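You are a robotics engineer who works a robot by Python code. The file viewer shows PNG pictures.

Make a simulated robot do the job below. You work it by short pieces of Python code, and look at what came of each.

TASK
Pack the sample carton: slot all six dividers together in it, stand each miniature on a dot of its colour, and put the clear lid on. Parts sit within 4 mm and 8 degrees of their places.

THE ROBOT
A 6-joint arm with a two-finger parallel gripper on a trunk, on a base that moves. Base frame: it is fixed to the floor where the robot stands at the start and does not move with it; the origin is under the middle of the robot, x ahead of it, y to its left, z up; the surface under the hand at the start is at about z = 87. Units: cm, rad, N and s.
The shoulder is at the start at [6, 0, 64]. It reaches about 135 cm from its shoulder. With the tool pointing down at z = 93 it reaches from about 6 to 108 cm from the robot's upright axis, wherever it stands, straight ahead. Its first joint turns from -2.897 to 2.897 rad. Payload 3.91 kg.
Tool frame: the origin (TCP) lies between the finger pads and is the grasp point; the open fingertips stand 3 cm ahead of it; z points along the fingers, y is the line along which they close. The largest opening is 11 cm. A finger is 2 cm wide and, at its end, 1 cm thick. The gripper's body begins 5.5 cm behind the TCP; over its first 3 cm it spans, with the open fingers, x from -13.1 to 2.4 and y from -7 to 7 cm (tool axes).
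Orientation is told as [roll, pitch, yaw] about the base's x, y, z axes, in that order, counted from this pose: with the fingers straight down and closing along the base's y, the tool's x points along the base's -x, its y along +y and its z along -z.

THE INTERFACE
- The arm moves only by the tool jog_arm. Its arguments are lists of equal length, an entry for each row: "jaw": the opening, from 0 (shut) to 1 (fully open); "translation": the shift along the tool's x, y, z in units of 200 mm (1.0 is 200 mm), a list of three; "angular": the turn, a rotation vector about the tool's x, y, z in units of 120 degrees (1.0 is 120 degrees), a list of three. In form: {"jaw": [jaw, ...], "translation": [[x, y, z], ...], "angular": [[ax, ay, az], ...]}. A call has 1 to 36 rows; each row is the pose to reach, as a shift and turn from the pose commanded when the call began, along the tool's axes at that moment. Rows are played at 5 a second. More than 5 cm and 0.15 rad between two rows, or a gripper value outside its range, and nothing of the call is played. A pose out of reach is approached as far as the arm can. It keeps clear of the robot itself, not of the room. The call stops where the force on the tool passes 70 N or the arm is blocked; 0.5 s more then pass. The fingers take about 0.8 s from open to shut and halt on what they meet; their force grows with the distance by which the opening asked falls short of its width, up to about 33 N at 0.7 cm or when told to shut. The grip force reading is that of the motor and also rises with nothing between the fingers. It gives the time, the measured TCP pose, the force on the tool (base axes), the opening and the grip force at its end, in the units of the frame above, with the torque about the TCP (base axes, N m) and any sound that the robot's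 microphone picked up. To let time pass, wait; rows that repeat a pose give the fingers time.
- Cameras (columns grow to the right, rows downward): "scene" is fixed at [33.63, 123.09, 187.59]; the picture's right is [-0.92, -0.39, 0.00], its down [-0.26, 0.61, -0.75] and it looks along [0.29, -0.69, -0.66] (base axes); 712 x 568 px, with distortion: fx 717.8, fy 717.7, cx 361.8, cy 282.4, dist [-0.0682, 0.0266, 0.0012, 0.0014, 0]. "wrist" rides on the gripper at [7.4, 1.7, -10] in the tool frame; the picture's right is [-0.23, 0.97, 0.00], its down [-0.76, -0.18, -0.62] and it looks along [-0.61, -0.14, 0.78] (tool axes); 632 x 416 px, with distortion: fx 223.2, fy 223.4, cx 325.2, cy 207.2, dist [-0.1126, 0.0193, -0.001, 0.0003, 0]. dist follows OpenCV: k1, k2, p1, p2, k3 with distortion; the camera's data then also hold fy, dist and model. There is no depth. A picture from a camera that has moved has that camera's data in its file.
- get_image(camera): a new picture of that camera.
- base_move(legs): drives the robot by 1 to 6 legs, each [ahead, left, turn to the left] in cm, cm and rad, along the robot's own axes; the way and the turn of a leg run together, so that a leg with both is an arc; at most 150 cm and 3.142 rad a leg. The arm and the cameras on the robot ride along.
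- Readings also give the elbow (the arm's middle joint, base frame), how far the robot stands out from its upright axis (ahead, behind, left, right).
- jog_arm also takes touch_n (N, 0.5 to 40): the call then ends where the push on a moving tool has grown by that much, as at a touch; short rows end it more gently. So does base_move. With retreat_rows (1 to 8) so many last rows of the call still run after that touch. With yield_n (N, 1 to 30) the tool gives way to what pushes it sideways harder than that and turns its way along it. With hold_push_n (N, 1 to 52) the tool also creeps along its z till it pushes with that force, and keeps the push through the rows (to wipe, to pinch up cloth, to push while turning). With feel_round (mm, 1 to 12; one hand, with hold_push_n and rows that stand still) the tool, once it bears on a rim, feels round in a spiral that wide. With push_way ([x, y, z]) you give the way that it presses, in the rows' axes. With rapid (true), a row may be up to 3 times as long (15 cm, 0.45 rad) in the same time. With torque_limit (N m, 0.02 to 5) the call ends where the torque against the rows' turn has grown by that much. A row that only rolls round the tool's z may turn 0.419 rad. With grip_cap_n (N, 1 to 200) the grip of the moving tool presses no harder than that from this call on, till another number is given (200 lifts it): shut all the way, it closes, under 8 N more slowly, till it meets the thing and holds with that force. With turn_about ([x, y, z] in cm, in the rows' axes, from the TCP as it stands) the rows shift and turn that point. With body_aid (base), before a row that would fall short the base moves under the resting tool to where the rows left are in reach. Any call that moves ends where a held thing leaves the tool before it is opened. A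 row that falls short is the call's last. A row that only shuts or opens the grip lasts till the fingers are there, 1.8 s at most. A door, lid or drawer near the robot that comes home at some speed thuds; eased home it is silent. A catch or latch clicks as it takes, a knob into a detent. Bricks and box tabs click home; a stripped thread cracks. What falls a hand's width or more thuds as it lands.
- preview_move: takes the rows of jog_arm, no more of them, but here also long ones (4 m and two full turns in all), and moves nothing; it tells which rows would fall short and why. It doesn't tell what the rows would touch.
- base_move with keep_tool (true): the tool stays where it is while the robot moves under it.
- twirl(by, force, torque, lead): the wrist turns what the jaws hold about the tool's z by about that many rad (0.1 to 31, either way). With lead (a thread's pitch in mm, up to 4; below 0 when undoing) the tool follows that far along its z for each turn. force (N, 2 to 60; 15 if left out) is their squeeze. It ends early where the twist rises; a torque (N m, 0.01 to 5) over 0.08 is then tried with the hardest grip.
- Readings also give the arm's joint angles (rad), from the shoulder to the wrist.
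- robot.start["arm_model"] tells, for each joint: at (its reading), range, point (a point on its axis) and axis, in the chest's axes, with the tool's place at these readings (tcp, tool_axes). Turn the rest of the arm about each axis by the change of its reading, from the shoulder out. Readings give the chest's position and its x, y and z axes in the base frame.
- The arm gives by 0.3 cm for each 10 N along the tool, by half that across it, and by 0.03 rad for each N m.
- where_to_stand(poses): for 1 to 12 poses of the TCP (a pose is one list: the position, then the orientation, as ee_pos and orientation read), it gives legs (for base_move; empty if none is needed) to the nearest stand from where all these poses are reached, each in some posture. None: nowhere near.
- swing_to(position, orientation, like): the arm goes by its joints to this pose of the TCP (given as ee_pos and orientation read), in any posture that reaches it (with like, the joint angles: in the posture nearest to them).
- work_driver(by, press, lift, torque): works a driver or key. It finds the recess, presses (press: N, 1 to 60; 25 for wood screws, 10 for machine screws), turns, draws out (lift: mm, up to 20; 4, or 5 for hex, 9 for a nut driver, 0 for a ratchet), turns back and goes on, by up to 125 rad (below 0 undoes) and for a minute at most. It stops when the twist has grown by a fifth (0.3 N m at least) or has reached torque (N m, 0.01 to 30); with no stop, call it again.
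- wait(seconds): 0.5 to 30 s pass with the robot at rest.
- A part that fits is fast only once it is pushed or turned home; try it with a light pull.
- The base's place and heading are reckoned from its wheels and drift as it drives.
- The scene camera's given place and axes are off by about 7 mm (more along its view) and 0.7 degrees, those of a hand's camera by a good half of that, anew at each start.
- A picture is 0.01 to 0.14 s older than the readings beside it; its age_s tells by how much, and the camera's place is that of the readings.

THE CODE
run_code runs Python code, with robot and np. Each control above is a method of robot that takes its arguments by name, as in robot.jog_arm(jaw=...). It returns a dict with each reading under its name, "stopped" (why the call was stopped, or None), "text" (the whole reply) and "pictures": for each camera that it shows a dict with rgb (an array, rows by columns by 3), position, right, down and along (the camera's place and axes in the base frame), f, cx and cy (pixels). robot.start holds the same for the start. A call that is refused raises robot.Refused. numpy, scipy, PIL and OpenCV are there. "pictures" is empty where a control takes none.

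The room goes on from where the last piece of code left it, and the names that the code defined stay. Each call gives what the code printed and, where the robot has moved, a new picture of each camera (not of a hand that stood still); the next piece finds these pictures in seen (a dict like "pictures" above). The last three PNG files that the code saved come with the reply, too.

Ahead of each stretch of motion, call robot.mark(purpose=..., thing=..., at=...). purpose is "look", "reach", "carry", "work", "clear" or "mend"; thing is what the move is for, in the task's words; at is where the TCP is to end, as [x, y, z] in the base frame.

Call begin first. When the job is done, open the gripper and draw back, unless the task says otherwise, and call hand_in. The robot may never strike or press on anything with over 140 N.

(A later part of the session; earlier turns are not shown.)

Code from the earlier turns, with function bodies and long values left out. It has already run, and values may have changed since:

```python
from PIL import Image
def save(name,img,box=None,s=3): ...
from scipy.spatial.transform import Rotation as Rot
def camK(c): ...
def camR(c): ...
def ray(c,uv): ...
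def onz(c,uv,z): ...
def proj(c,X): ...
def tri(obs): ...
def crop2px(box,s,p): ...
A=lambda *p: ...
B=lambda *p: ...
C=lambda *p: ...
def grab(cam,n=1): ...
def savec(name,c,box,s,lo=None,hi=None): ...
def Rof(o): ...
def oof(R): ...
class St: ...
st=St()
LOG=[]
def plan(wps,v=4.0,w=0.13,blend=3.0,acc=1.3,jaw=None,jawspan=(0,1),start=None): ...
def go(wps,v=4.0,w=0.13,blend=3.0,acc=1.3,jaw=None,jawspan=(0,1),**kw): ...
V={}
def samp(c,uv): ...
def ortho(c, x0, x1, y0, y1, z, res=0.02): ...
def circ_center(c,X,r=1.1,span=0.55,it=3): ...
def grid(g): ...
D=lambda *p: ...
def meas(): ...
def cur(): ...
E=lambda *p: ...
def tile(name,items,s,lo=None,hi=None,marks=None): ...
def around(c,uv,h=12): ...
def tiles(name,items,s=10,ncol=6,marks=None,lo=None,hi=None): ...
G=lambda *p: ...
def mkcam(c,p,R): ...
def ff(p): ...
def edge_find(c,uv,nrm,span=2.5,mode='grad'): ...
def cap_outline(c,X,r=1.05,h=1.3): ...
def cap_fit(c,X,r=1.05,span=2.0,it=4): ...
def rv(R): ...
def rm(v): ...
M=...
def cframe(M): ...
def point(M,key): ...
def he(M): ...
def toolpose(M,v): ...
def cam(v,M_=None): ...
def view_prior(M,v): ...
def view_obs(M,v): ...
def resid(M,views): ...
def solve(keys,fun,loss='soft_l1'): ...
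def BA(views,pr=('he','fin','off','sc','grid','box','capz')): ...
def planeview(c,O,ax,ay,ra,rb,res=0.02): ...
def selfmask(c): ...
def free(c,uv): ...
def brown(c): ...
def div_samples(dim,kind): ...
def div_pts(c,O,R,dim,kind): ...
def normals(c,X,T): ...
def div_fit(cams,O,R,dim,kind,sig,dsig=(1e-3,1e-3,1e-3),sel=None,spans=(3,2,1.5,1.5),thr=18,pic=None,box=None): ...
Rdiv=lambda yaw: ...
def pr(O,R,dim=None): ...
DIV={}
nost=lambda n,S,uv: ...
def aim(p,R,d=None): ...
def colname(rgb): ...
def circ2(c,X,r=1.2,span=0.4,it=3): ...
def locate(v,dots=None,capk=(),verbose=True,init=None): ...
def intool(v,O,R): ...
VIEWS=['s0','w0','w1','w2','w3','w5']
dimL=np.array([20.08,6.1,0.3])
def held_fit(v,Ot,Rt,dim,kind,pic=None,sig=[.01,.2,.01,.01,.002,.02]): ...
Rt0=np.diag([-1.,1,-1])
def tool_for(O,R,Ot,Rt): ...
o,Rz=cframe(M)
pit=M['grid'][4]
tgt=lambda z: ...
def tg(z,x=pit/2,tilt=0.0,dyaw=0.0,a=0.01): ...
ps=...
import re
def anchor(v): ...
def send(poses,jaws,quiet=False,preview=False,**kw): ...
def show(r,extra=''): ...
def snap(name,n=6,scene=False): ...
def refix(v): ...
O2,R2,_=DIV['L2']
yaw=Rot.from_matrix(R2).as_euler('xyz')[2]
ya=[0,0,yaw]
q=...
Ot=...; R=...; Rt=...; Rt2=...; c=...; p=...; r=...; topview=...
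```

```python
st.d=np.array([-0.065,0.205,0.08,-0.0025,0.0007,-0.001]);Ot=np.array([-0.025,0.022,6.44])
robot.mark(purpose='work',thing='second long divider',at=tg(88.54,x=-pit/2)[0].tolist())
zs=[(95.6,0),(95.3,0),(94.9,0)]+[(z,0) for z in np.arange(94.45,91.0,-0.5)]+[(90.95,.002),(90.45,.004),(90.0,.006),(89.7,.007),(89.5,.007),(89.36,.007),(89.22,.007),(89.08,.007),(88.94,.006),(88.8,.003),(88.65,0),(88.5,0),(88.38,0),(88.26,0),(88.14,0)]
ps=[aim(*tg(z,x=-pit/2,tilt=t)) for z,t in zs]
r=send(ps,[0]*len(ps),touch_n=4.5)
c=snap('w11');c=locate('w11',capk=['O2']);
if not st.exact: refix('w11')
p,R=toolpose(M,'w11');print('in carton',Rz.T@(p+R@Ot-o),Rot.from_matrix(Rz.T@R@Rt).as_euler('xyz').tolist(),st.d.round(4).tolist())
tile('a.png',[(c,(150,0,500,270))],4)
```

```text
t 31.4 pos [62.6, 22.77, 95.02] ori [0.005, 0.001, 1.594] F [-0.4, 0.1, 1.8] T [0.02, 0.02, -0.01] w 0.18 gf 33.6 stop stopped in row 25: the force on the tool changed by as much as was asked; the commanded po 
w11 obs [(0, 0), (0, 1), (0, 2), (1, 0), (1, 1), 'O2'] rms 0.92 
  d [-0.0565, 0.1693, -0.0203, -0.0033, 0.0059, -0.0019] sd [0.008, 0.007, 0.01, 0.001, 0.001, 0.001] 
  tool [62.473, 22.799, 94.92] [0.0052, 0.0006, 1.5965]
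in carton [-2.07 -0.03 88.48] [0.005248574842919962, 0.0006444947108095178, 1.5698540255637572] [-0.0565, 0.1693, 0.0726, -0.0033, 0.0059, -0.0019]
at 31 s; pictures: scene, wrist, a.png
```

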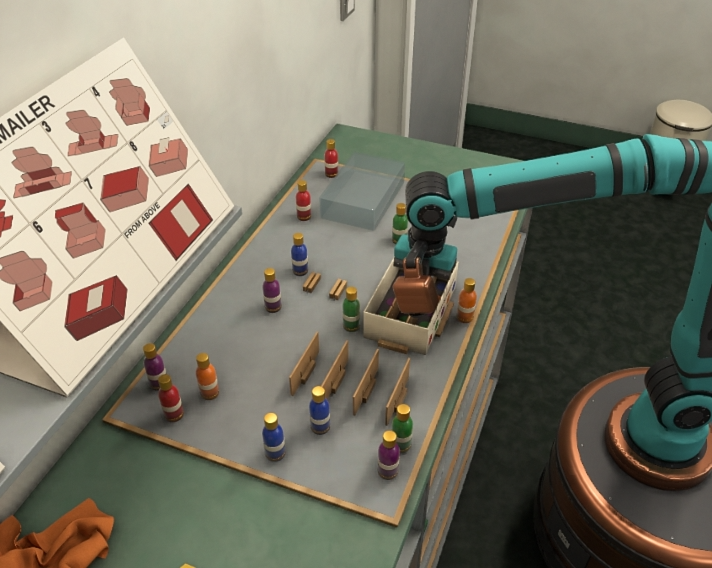

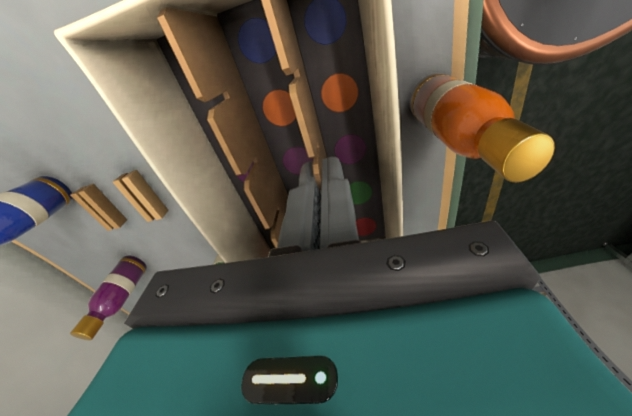

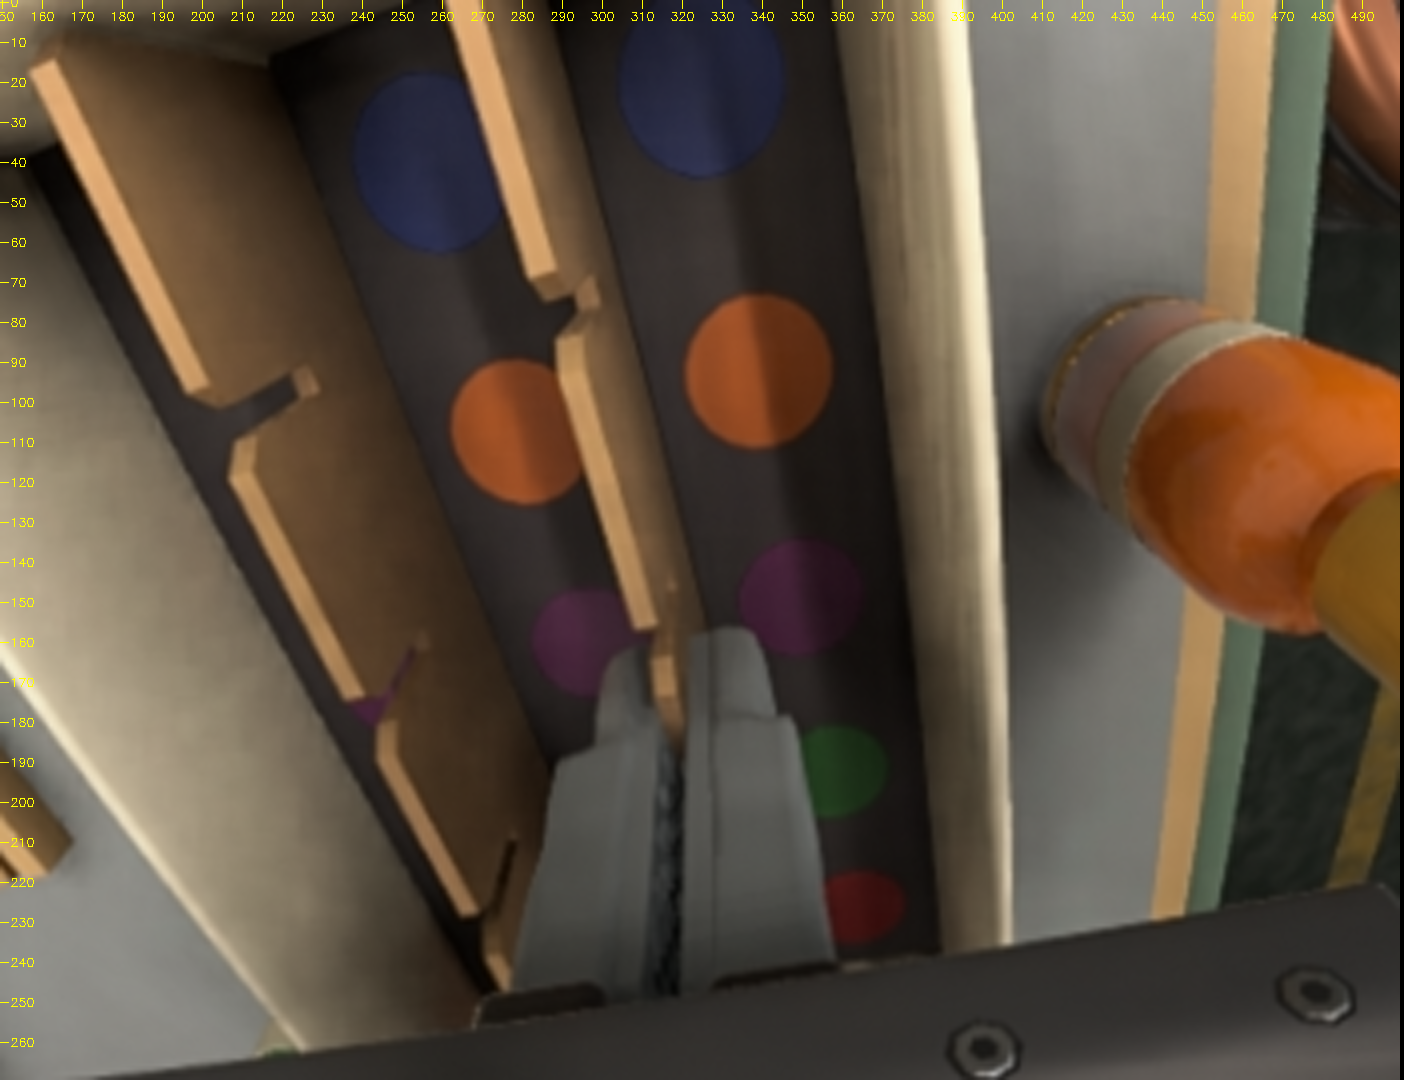

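```python
cs={v:cam(v) for v in VIEWS}
sp={'S1':(B(789,128),B(682,312)),'S2':(B(909,163),B(808,357)),'S3':(B(1032,199),B(936,392)),'S4':(B(1157,234),B(1068,430))}
for k,(a,b) in sp.items():
    Xa,Xb=onz(cs['s0'],[a,b],93.45);print(k,Xa,Xb)
print(onz(cs['s0'],[B(690,382),B(937,461),B(1067,500)],88.12))
print(tri([(cs['s0'],B(1157,234)),(cs['w1'],G(1304,338))]),tri([(cs['s0'],B(1068,430)),(cs['w1'],G(1396,441))]),tri([(cs['s0'],B(936,392)),(cs['w1'],G(1317,501))]))
for k,(a,b) in sp.items():
    Xa,Xb=onz(cs['s0'],[a,b],93.45);O=(Xa+Xb)/2;O[2]=88.13
    DIV[k]=div_fit([cs['s0'],cs['w1']],O,Rdiv(np.pi/2+0.026),[11.9,5.3,0.3],'S',[.3,.3,.05,.01,.002,.01],(.2,.3,.001),sel=nost,pic=k+'.png');pr(*DIV[k])
```

```text
S1 [76.98 40.38 93.45] [76.47 52.33 93.45]
S2 [70.95 40.27 93.45] [70.35 52.49 93.45]
S3 [64.93 40.17 93.45] [64.54 52.11 93.45]
S4 [58.99 39.99 93.45] [58.65 51.84 93.45]
[[76.68 51.9  88.12]
 [64.72 51.65 88.12]
 [58.72 51.41 88.12]]
(array([59.03, 39.43, 92.85]), [array([0.69, 0.09]), array([-0.59,  0.79])]) (array([58.68, 51.67, 93.23]), [array([0.16, 0.03]), array([-0.12,  0.14])]) (array([64.62, 51.84, 93.09]), [array([0.19, 0.06]), array([-0.12,  0.16])])
n [78, 0] med 0.12 sd [0.092, 0.031, 0.05, 0.012, 0.002, 0.003, 0.09, 0.158, 0.001]
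O [76.859, 46.19, 88.134] rpy [-0.0082, -0.0001, 1.5991] [11.862, 5.447, 0.3]
n [72, 56] med 0.26 sd [0.044, 0.019, 0.057, 0.006, 0.002, 0.002, 0.087, 0.097, 0.001]
O [70.871, 45.571, 88.152] rpy [-0.001, -0.0007, 1.6041] [11.066, 5.421, 0.3]
n [77, 63] med 0.3 sd [0.059, 0.022, 0.115, 0.007, 0.004, 0.002, 0.11, 0.137, 0.001]
O [64.786, 45.817, 88.467] rpy [0.0382, -0.0015, 1.6049] [12.012, 4.816, 0.3]
n [72, 75] med 0.17 sd [0.068, 0.015, 0.082, 0.003, 0.002, 0.002, 0.119, 0.088, 0.001]
O [58.871, 45.59, 88.267] rpy [0.0024, -0.0002, 1.6004] [11.892, 5.384, 0.3]
at 31 s; pictures: S2.png, S3.png, S4.png
```

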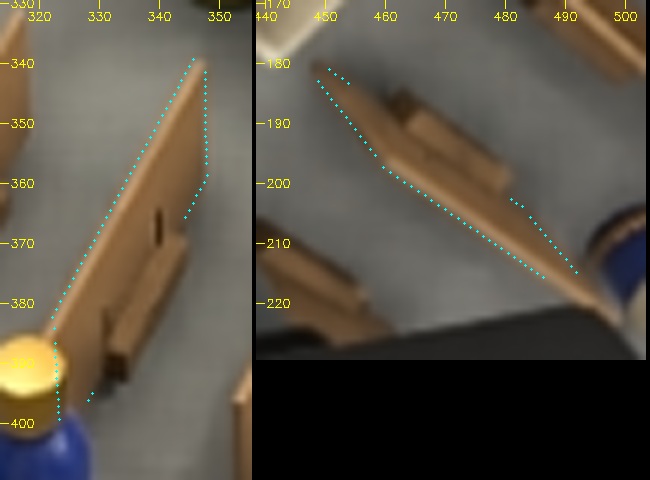

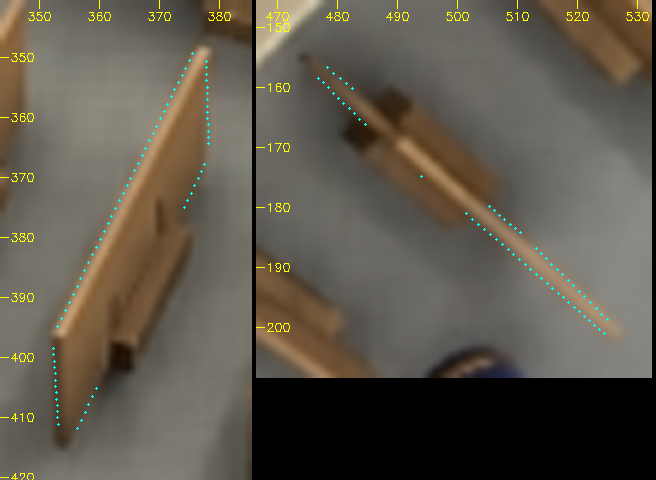

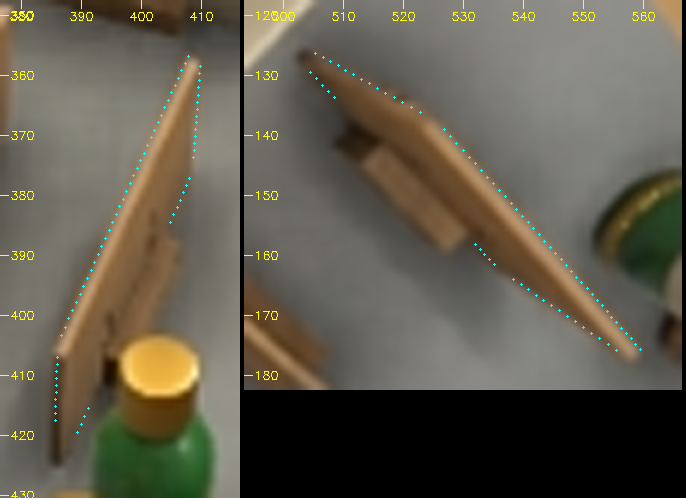

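```python
dimS=np.array([11.9,5.3,0.3])
for k,xy in {'S1':(76.85,46.09),'S2':(70.86,45.93),'S3':(64.86,45.77),'S4':(58.87,45.6)}.items(): DIV[k]=(np.r_[xy,88.15],Rdiv(np.pi/2+0.0267),dimS)
DM=np.array([-0.055,0.19,0.08,-0.003,0.0015,-0.0018])
def release(thing,jaw=0.15,n=2):
    p,R=cur();robot.mark(purpose='clear',thing=thing,at=[p[0],p[1],p[2]+6])
    return send([(p,R)]*n,[jaw]*n)
def reach_short(k,name):
    O2,R2,_=DIV[k];ya=[0,0,np.pi/2+0.0267];p,R=cur();st.d=DM.copy()
    robot.mark(purpose='reach',thing='short divider',at=[O2[0],O2[1],93.9])
    r=go([(np.r_[p[:2],101],R),aim([O2[0],O2[1],100.5],ya),aim([O2[0],O2[1],93.9],ya)],v=3.8,blend=[1.5,1.5],jaw=0.17)
    c=snap(name,scene=True);c=locate(name,dots=[])
    q=div_fit([c],O2,R2,dimS,'S',[.2,.3,.03,.01,.002,.02],sel=lambda n,S,uv:nost(n,S,uv)&(uv[:,1]<160),spans=(4,3,2,1.5),pic='a.png',box=(240,0,380,260));pr(*q);a=intool(name,*q[:2]);pr(*a)
    return a
release('second long divider')
a=reach_short('S3','w12')
tile('b.png',[(V['w12'],(100,0,550,270))],3.4)
```

```text
t 32.2 pos [62.63, 22.8, 95.02] ori [0.0, -0.002, 1.595] F [0.1, 0.8, 0.6] T [0.0, 0.01, -0.03] w 1.6 gf 0.0 stop  
   mean force [0.06, 0.13, 0.57]
t 35.1 pos [64.85, 45.87, 93.83] ori [-0.003, -0.002, 1.595] F [-0.1, 0.6, -0.2] T [0.01, 0.01, 0.01] w 1.82 gf 0.1 stop  
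w12 obs [] rms None 
  d [-0.0846, 0.2145, 0.0543, -0.003, -0.0016, -0.0041] sd [0.061, 0.06, 0.058, 0.002, 0.001, 0.001] 
  tool [64.83, 45.794, 93.874] [-0.0031, 0.0001, 1.5952]
n [32] med 0.19 sd [0.012, 0.029, 0.03, 0.002, 0.002, 0.006, 0.001, 0.001, 0.001]
O [64.857, 45.875, 88.149] rpy [-0.0017, -0.0003, 1.592] [11.9, 5.3, 0.3]
O [-0.08, -0.011, 5.725] rpy [-3.1403, 0.0004, -3.1383]
at 35 s; pictures: scene, wrist, a.png, b.png
```

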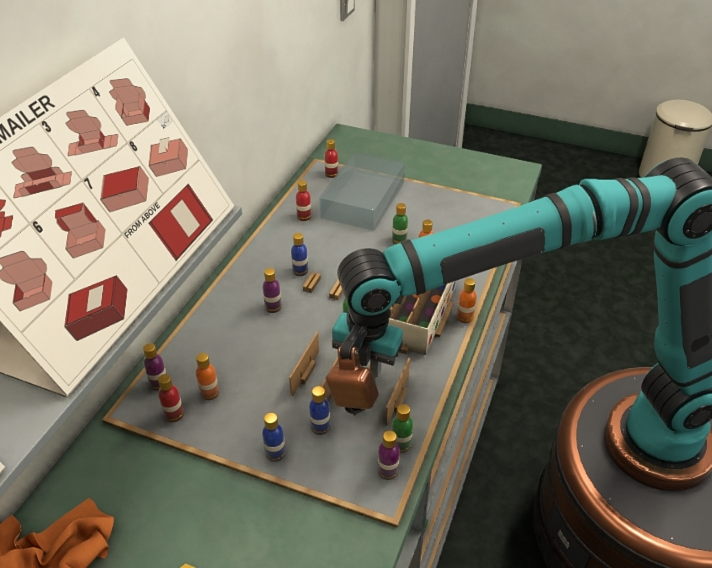

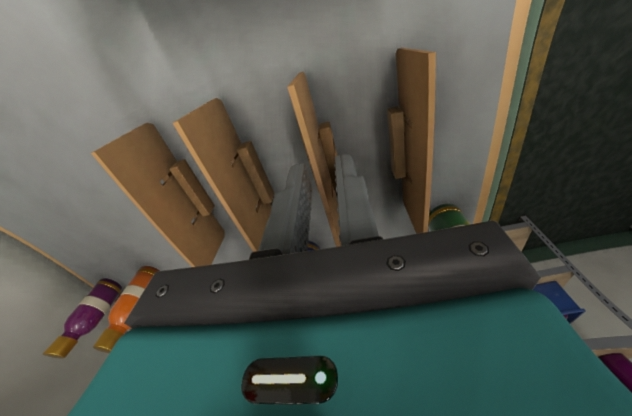

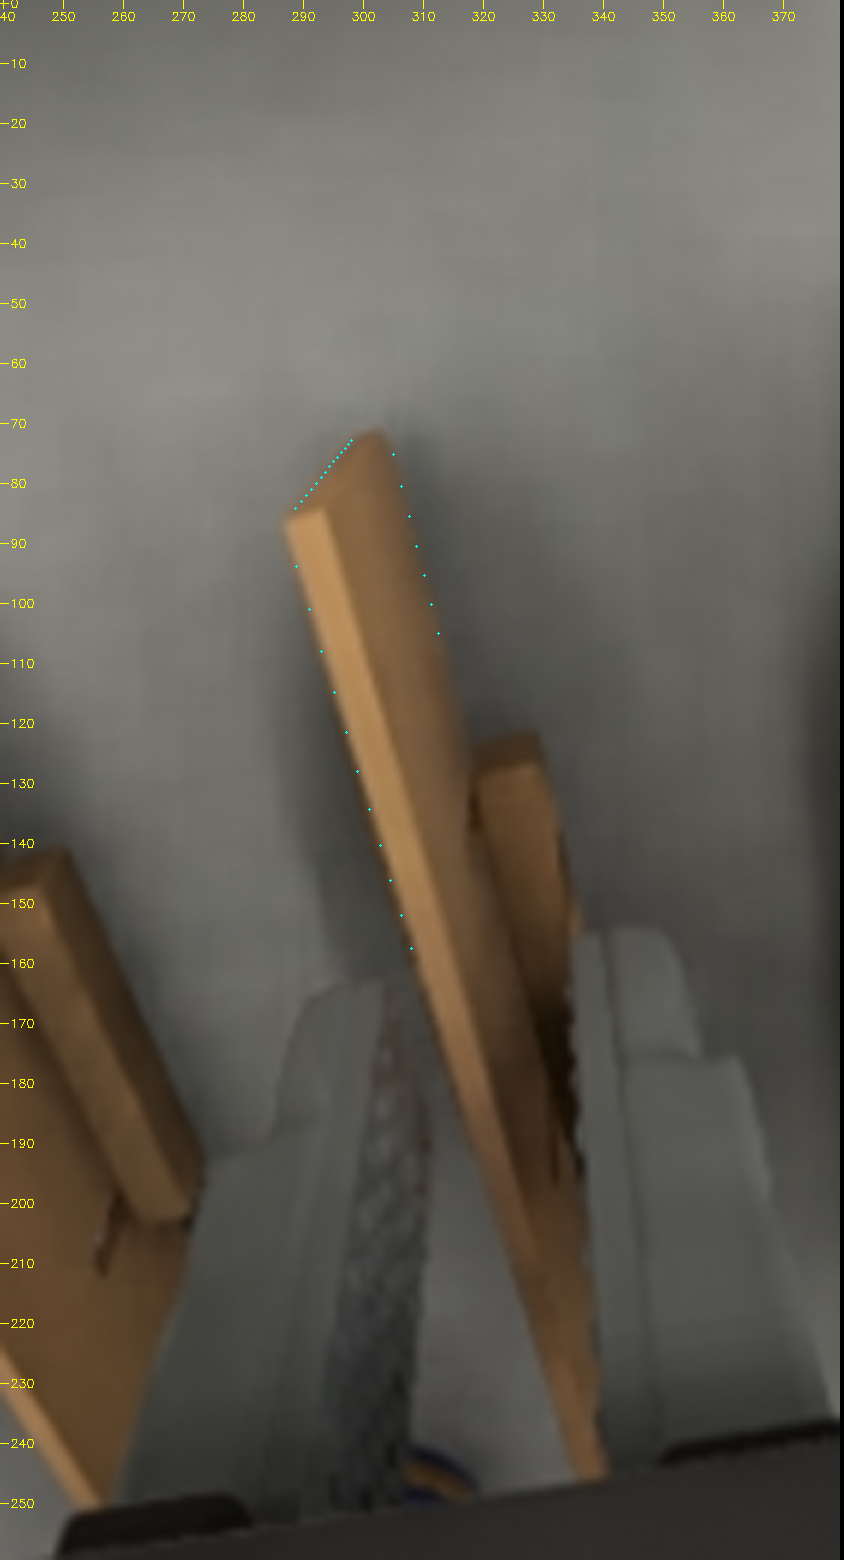

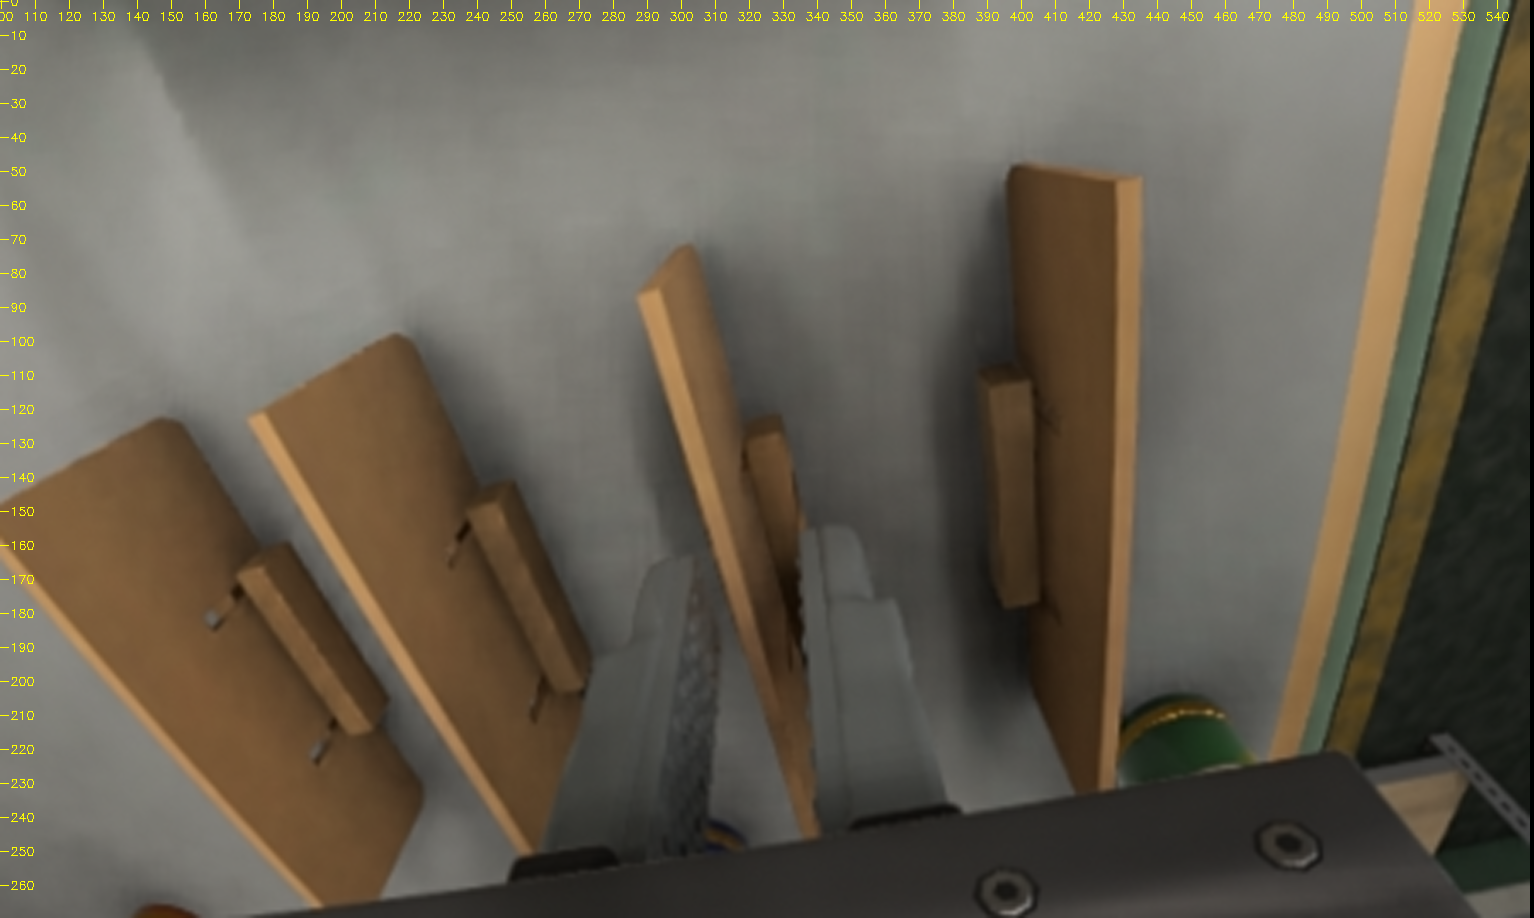

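```python
c=cam('w12');ims=[]
for k in('S1','S2','S4'):
    q=div_fit([c,cs['s0']] if k!='S2' else [c],*DIV[k],'S',[.2,.3,.1,.01,.002,.01],(.1,.1,.001) if k!='S2' else (.001,.1,.001),sel=lambda n,S,uv:nost(n,S,uv)&~((S[:,4]>1)&(S[:,1]<0.8)));pr(*q);DIV[k]=q
    sg=np.sign((c['position']-q[0])@q[1][:,1])
    ims.append(planeview(c,q[0]+q[1][:,1]*0.15*sg,q[1][:,0],q[1][:,2],(-7,7),(-0.5,6),0.012))
Image.fromarray(np.vstack(ims)).save('a.png')
```

```text
n [57, 76] med 0.25 sd [0.013, 0.028, 0.04, 0.007, 0.003, 0.003, 0.028, 0.044, 0.001]
O [76.829, 46.233, 88.05] rpy [0.0115, -0.0065, 1.6002] [11.932, 5.301, 0.3]
n [47] med 0.1 sd [0.013, 0.05, 0.095, 0.008, 0.002, 0.003, 0.001, 0.061, 0.001]
O [70.787, 46.025, 88.147] rpy [0.0003, -0.0002, 1.5948] [11.9, 5.296, 0.3]
n [44, 71] med 0.15 sd [0.04, 0.024, 0.091, 0.005, 0.002, 0.001, 0.078, 0.093, 0.001]
O [58.91, 45.611, 88.175] rpy [-0.0007, -0.0001, 1.5994] [11.758, 5.386, 0.3]
at 35 s; pictures: a.png
```

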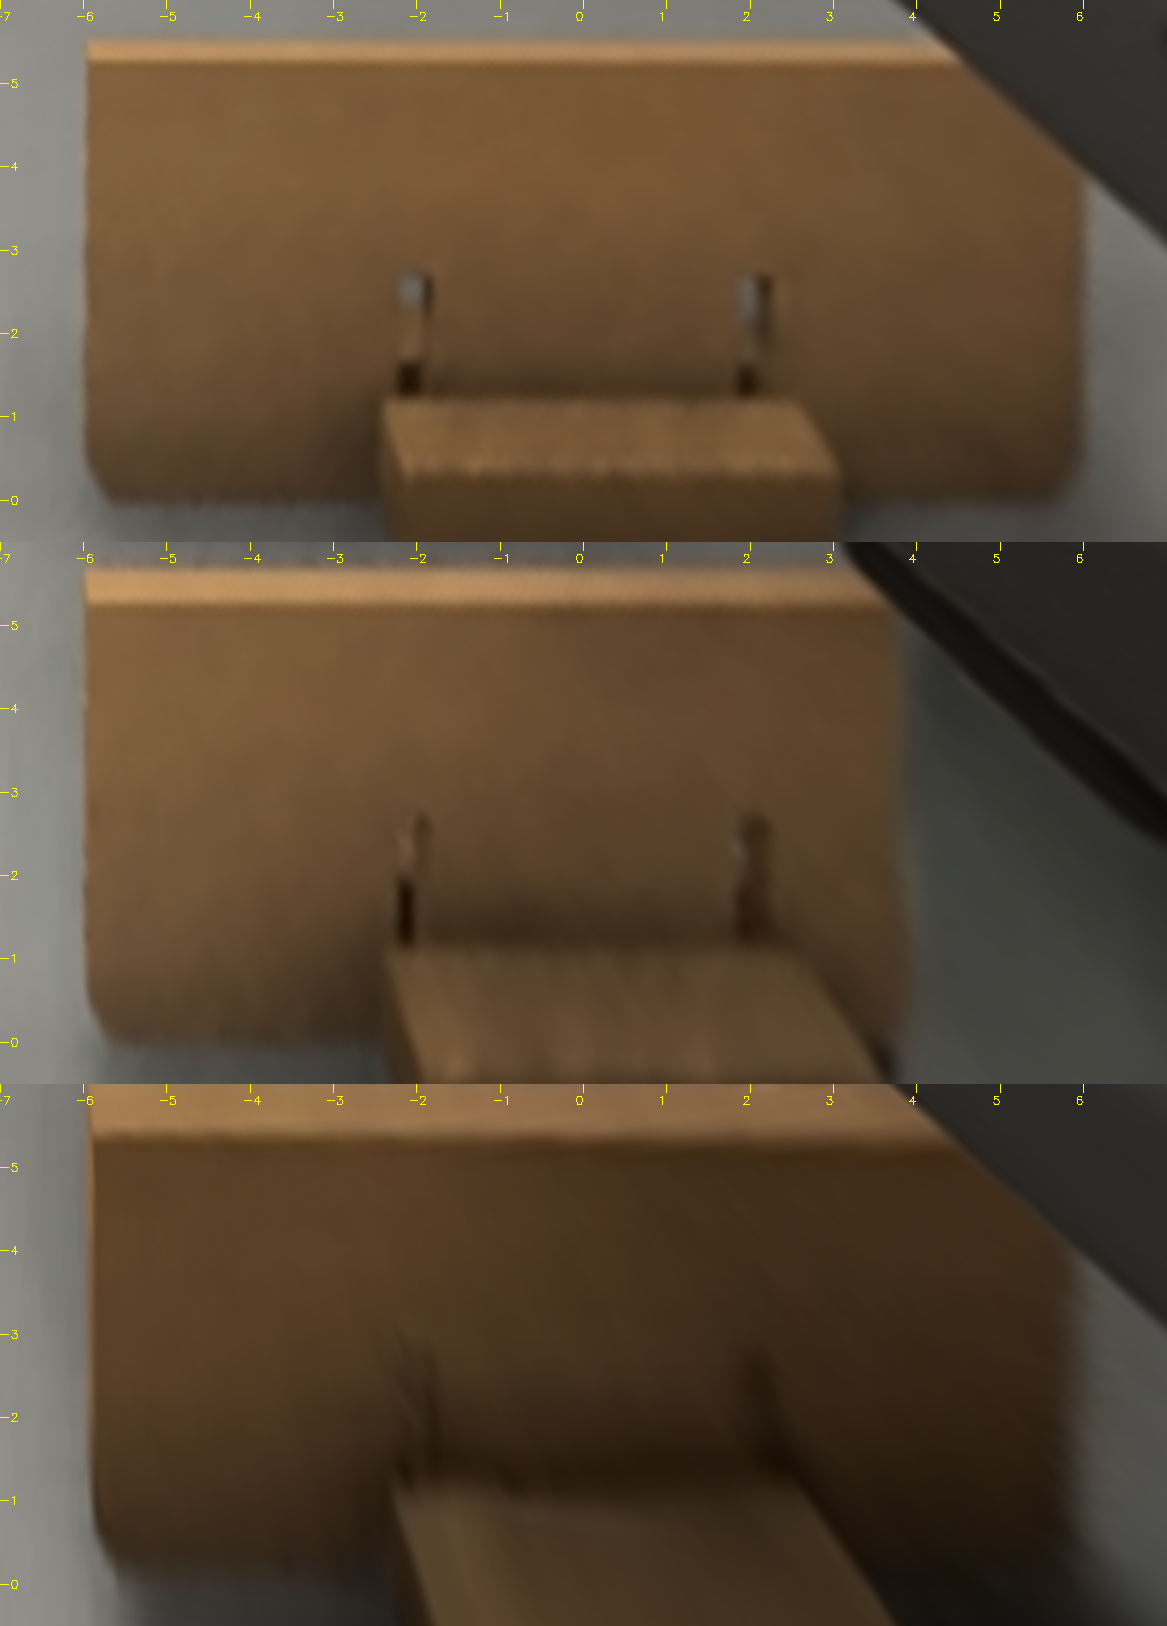

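```python
def tgs(z,j,dx=0.0,dy=0.0):
    return tool_for(o+Rz@[dx,(j-1.5)*pit+dy,z],Rz@Rdiv(0),Ot,Rt)
def end_of_short(v,Ot,Rt):
    # lengthwise seat from the near end of the top face
    p,R=toolpose(M,v);O_,R_=p+R@Ot,R@Rt;c=cam(v);a=np.arange(-6.6,-5.3,0.01)
    I=np.mean([samp(c,proj(c,O_+np.c_[a,0*a+n,0*a+5.3]@R_.T)) for n in(-0.06,0,0.06)],0)
    g=np.linalg.norm(I[6:]-I[:-6],axis=1);k=np.argmax(g);w_=np.clip(g-0.6*g[k],0,None)*(np.abs(np.arange(len(g))-k)<10)
    return (w_*a[3:-3]).sum()/w_.sum()
def carry_short(a,j,name):
    global Ot,Rt
    p,R=cur();sh=R@np.array([0,np.clip(a[0][1]-0.022,-0.3,0.3),0])
    r=send([(p+sh,R)]*3,[0,0,0])
    assert 0.0<=r['gripper_width']<0.6 and r['grasp_force']>10
    Ot=np.array([a[0][0],0.022,5.73]);Rt=Rt0.copy();st.d=DM.copy()
    robot.mark(purpose='carry',thing='short divider',at=tgs(89.2,j)[0].tolist())
    p,R=cur()
    r=go([(np.r_[p[:2],103.3],R),aim(*tgs(97.6,j)),aim(*tgs(95.6,j))],v=3.8,w=0.135,blend=[1.3,1.5])
    c=snap(name);c=locate(name)
    Ot2,Rt2=held_fit(name,Ot,Rt,dimS,'S',sig=[.2,.2,.01,.01,.002,.02])
    e=end_of_short(name,Ot,Rt);print('end at',e)
    p,R=toolpose(M,name);print('in carton',Rz.T@(p+R@Ot2-o)-[0,(j-1.5)*pit,0],Rot.from_matrix(Rz.T@R@Rt2).as_euler('xyz').tolist())
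    tile('a.png',[(c,(150,0,500,270))],4)
    return e
e=carry_short(a,0,'w13')
```

```text
t 36.1 pos [64.9, 45.82, 93.84] ori [0.0, -0.006, 1.595] F [-0.4, 0.8, 2.7] T [-0.03, 0.02, 0.04] w 0.18 gf 32.9 stop  
   mean force [0.14, 1.43, 2.16]
t 40.0 pos [64.48, 16.74, 101.43] ori [0.007, -0.001, 0.028] F [0.0, -0.4, 0.4] T [0.01, -0.02, 0.0] w 0.18 gf 33.0 stop  
w13 obs [(0, 1), (0, 2), (0, 3), (0, 4)] rms 0.2 
  d [-0.0233, 0.0787, 0.0894, 0.0025, 0.0014, -0.0011] sd [0.018, 0.016, 0.027, 0.001, 0.001, 0.001] 
  tool [64.6, 16.642, 101.339] [0.0055, -0.0002, 0.0273]
n [33] med 0.12 sd [0.011, 0.02, 0.01, 0.002, 0.002, 0.005, 0.001, 0.001, 0.001]
O [-0.066, 0.026, 5.73] rpy [-3.1391, -0.0004, -3.1412] 
end at -6.539529370910506
in carton [ 0.02 -0.08 95.61] [0.008008684570800671, 0.00018705531669738207, 0.000292363308073093]
at 40 s; pictures: scene, wrist, a.png
```

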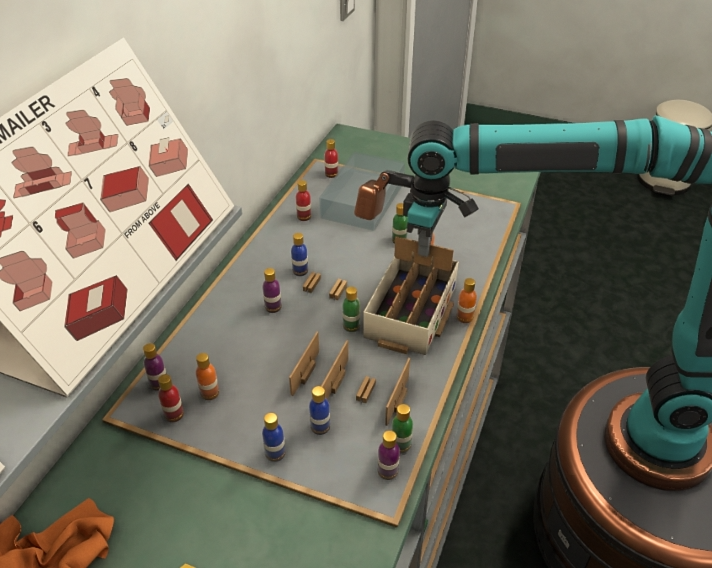

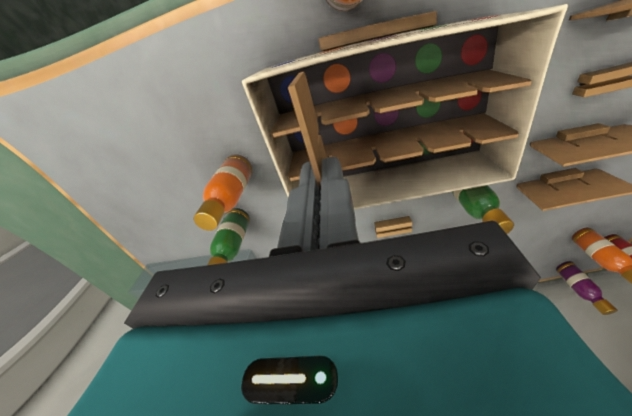

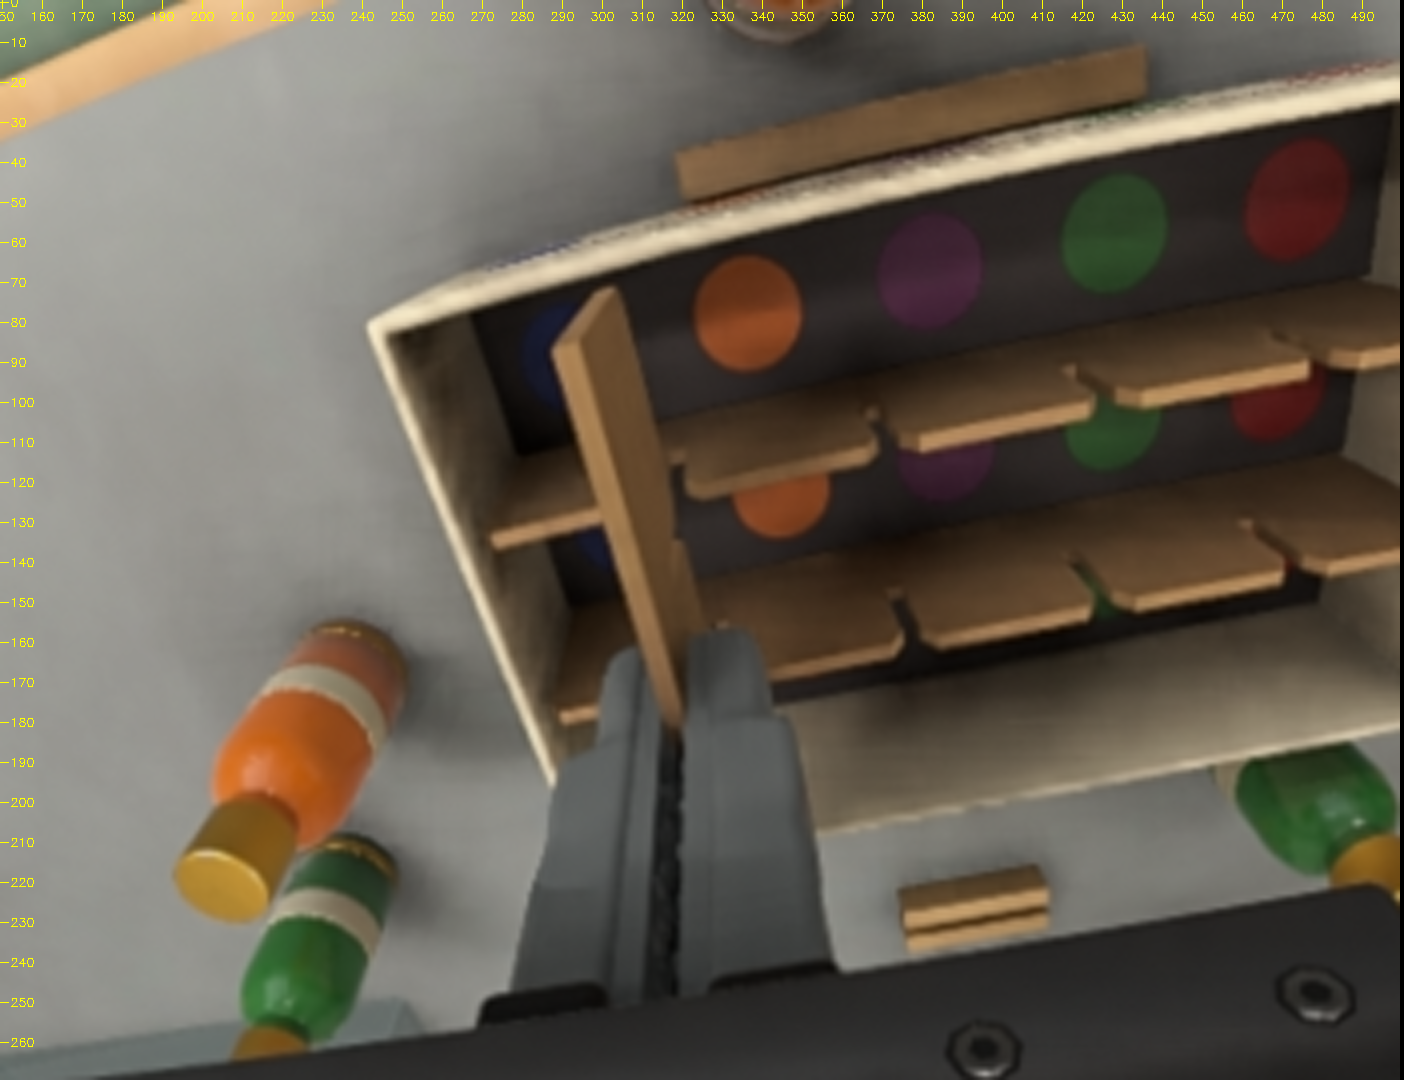

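```python
c=locate('w13',capk=['O1'])
p,R=toolpose(M,'w13');print('in carton',Rz.T@(p+R@np.array([-0.066,0.022,5.73])-o)-[0,-1.5*pit,0],Rot.from_matrix(Rz.T@R@Rt).as_euler('xyz').tolist())
def cartonview(c,z,name,res=0.014,gain=1.0,lines=True):
    c=dict(c);c['avg']=np.clip(c['avg']*gain,0,255)
    im=planeview(c,o+[0,0,z],Rz[:,1],-Rz[:,0],(-11,11),(-7,7),res)
    if lines:
        for y in (np.arange(4)-1.5)*pit: im[::10,int((y+11)/res)]=(0,255,255)
        for x in(-pit/2,pit/2): im[int((7+x)/res),::10]=(0,255,255)
    Image.fromarray(im).save(name)
cartonview(c,94.58,'a.png')
Image.fromarray(topview('w13',np.array([-0.066,0.022,5.73]),Rt,5.3,(-7,-1))).save('b.png')
```

```text
w13 obs [(0, 1), (0, 2), (0, 3), (0, 4), 'O1'] rms 0.26 
  d [-0.0195, 0.0771, 0.0754, 0.0029, 0.0015, -0.001] sd [0.015, 0.015, 0.017, 0.001, 0.001, 0.001] 
  tool [64.604, 16.64, 101.325] [0.0059, -0.0001, 0.0274]
in carton [ 0.02 -0.08 95.6 ] [0.005892688607638103, -0.00011464710787900678, 0.0007544118057730598]
at 40 s; pictures: a.png, b.png
```

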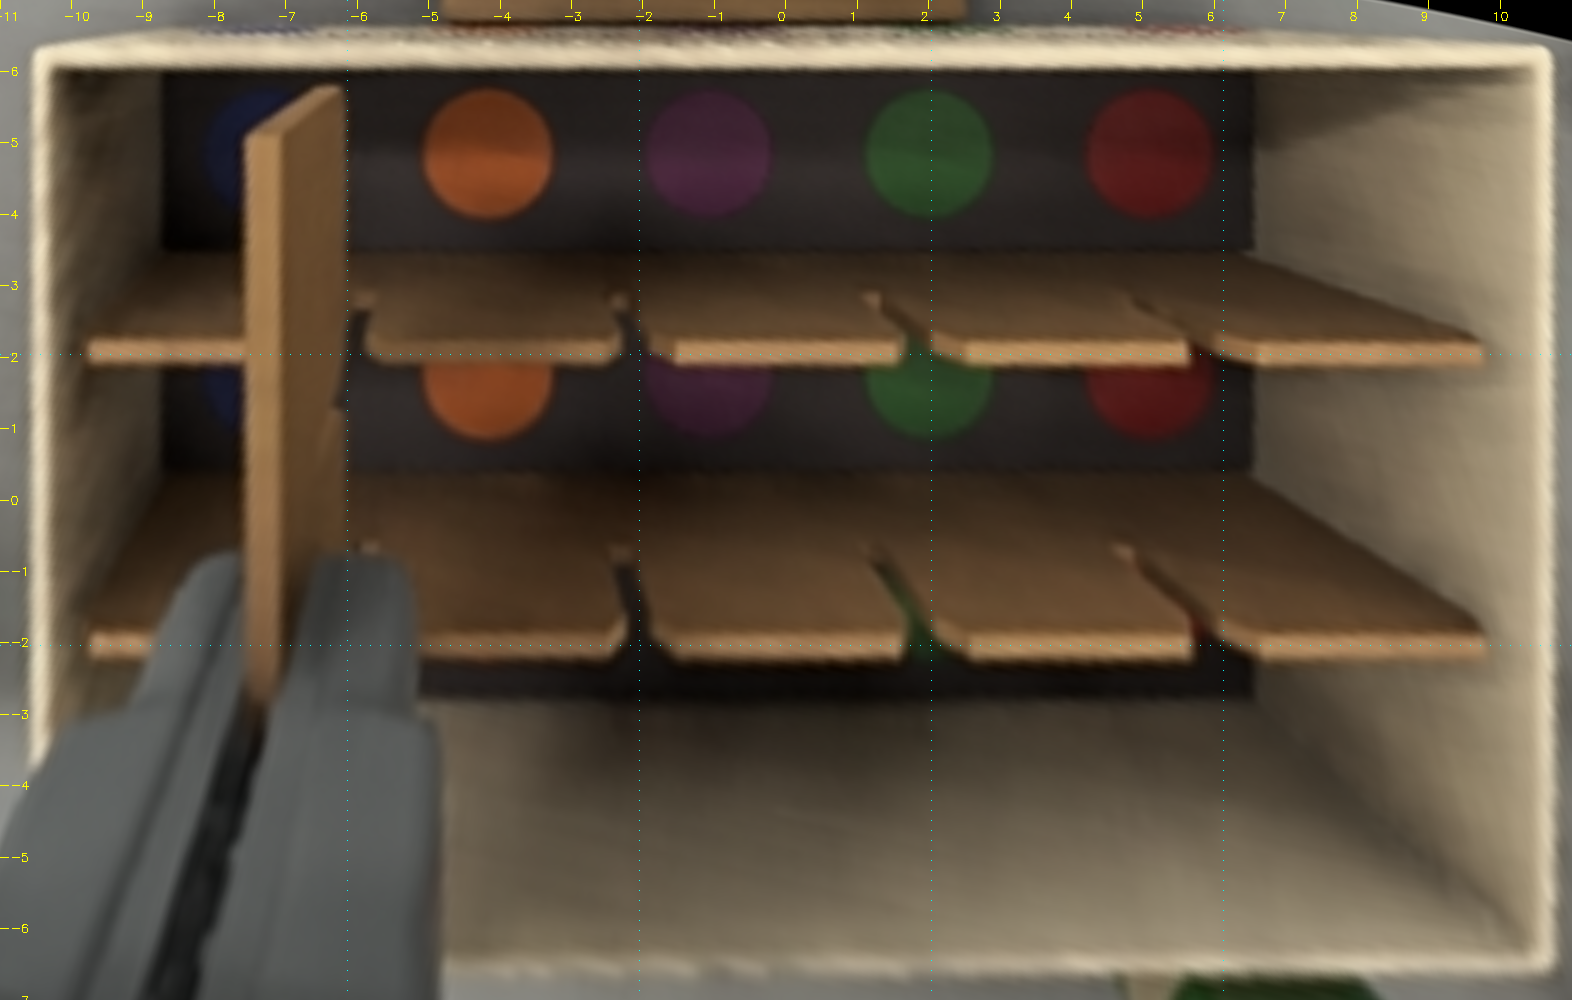

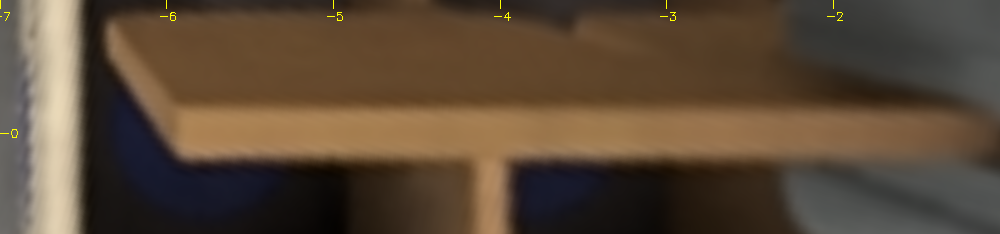

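```python
def insert_short(j,name,x0):
    global Ot
    Ot=np.array([x0,0.022,5.73]);st.d=np.r_[st.d[:3],0.5*(st.d[3:]+DM[3:])]
    robot.mark(purpose='work',thing='short divider',at=tgs(89.2,j)[0].tolist())
    zs=[95.4,95.05,94.65,94.25]+list(np.arange(93.76,90.0,-0.49))+[89.9,89.6,89.42,89.28,89.14,89.0,88.88]
    ps=[aim(*tgs(z,j)) for z in zs]
    r=send(ps,[0]*len(ps),touch_n=6)
    c=snap(name);c=locate(name)
    if not st.exact: refix(name)
    p,R=toolpose(M,name);x=Rz.T@(p+R@Ot-o)-[0,(j-1.5)*pit,0];print('in carton',x,Rot.from_matrix(Rz.T@R@Rt).as_euler('xyz').round(4).tolist(),st.d.round(4).tolist())
    return x
x=insert_short(0,'w14',-0.066)
cartonview(cam('w14'),94.58,'a.png')
```

```text
t 44.5 pos [64.51, 16.74, 94.94] ori [0.001, -0.002, 0.029] F [-0.7, -0.7, 1.2] T [-0.01, -0.05, 0.01] w 0.18 gf 32.8 stop stopped in row 19: the force on the tool changed by as much as was asked; the commanded po 
w14 obs [(0, 1), (0, 2), (0, 4)] rms 0.1 
  d [0.0433, 0.0439, 0.1385, 0.0001, 0.0007, -0.0012] sd [0.011, 0.008, 0.023, 0.001, 0.002, 0.001] 
  tool [64.645, 16.721, 95.003] [0.0002, -0.0008, 0.0269]
in carton [ 0.07 -0.03 89.27] [0.0002, -0.0008, 0.0002] [0.0433, 0.0439, 0.0726, 0.0001, 0.0007, -0.0012]
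at 44 s; pictures: scene, wrist, a.png
```

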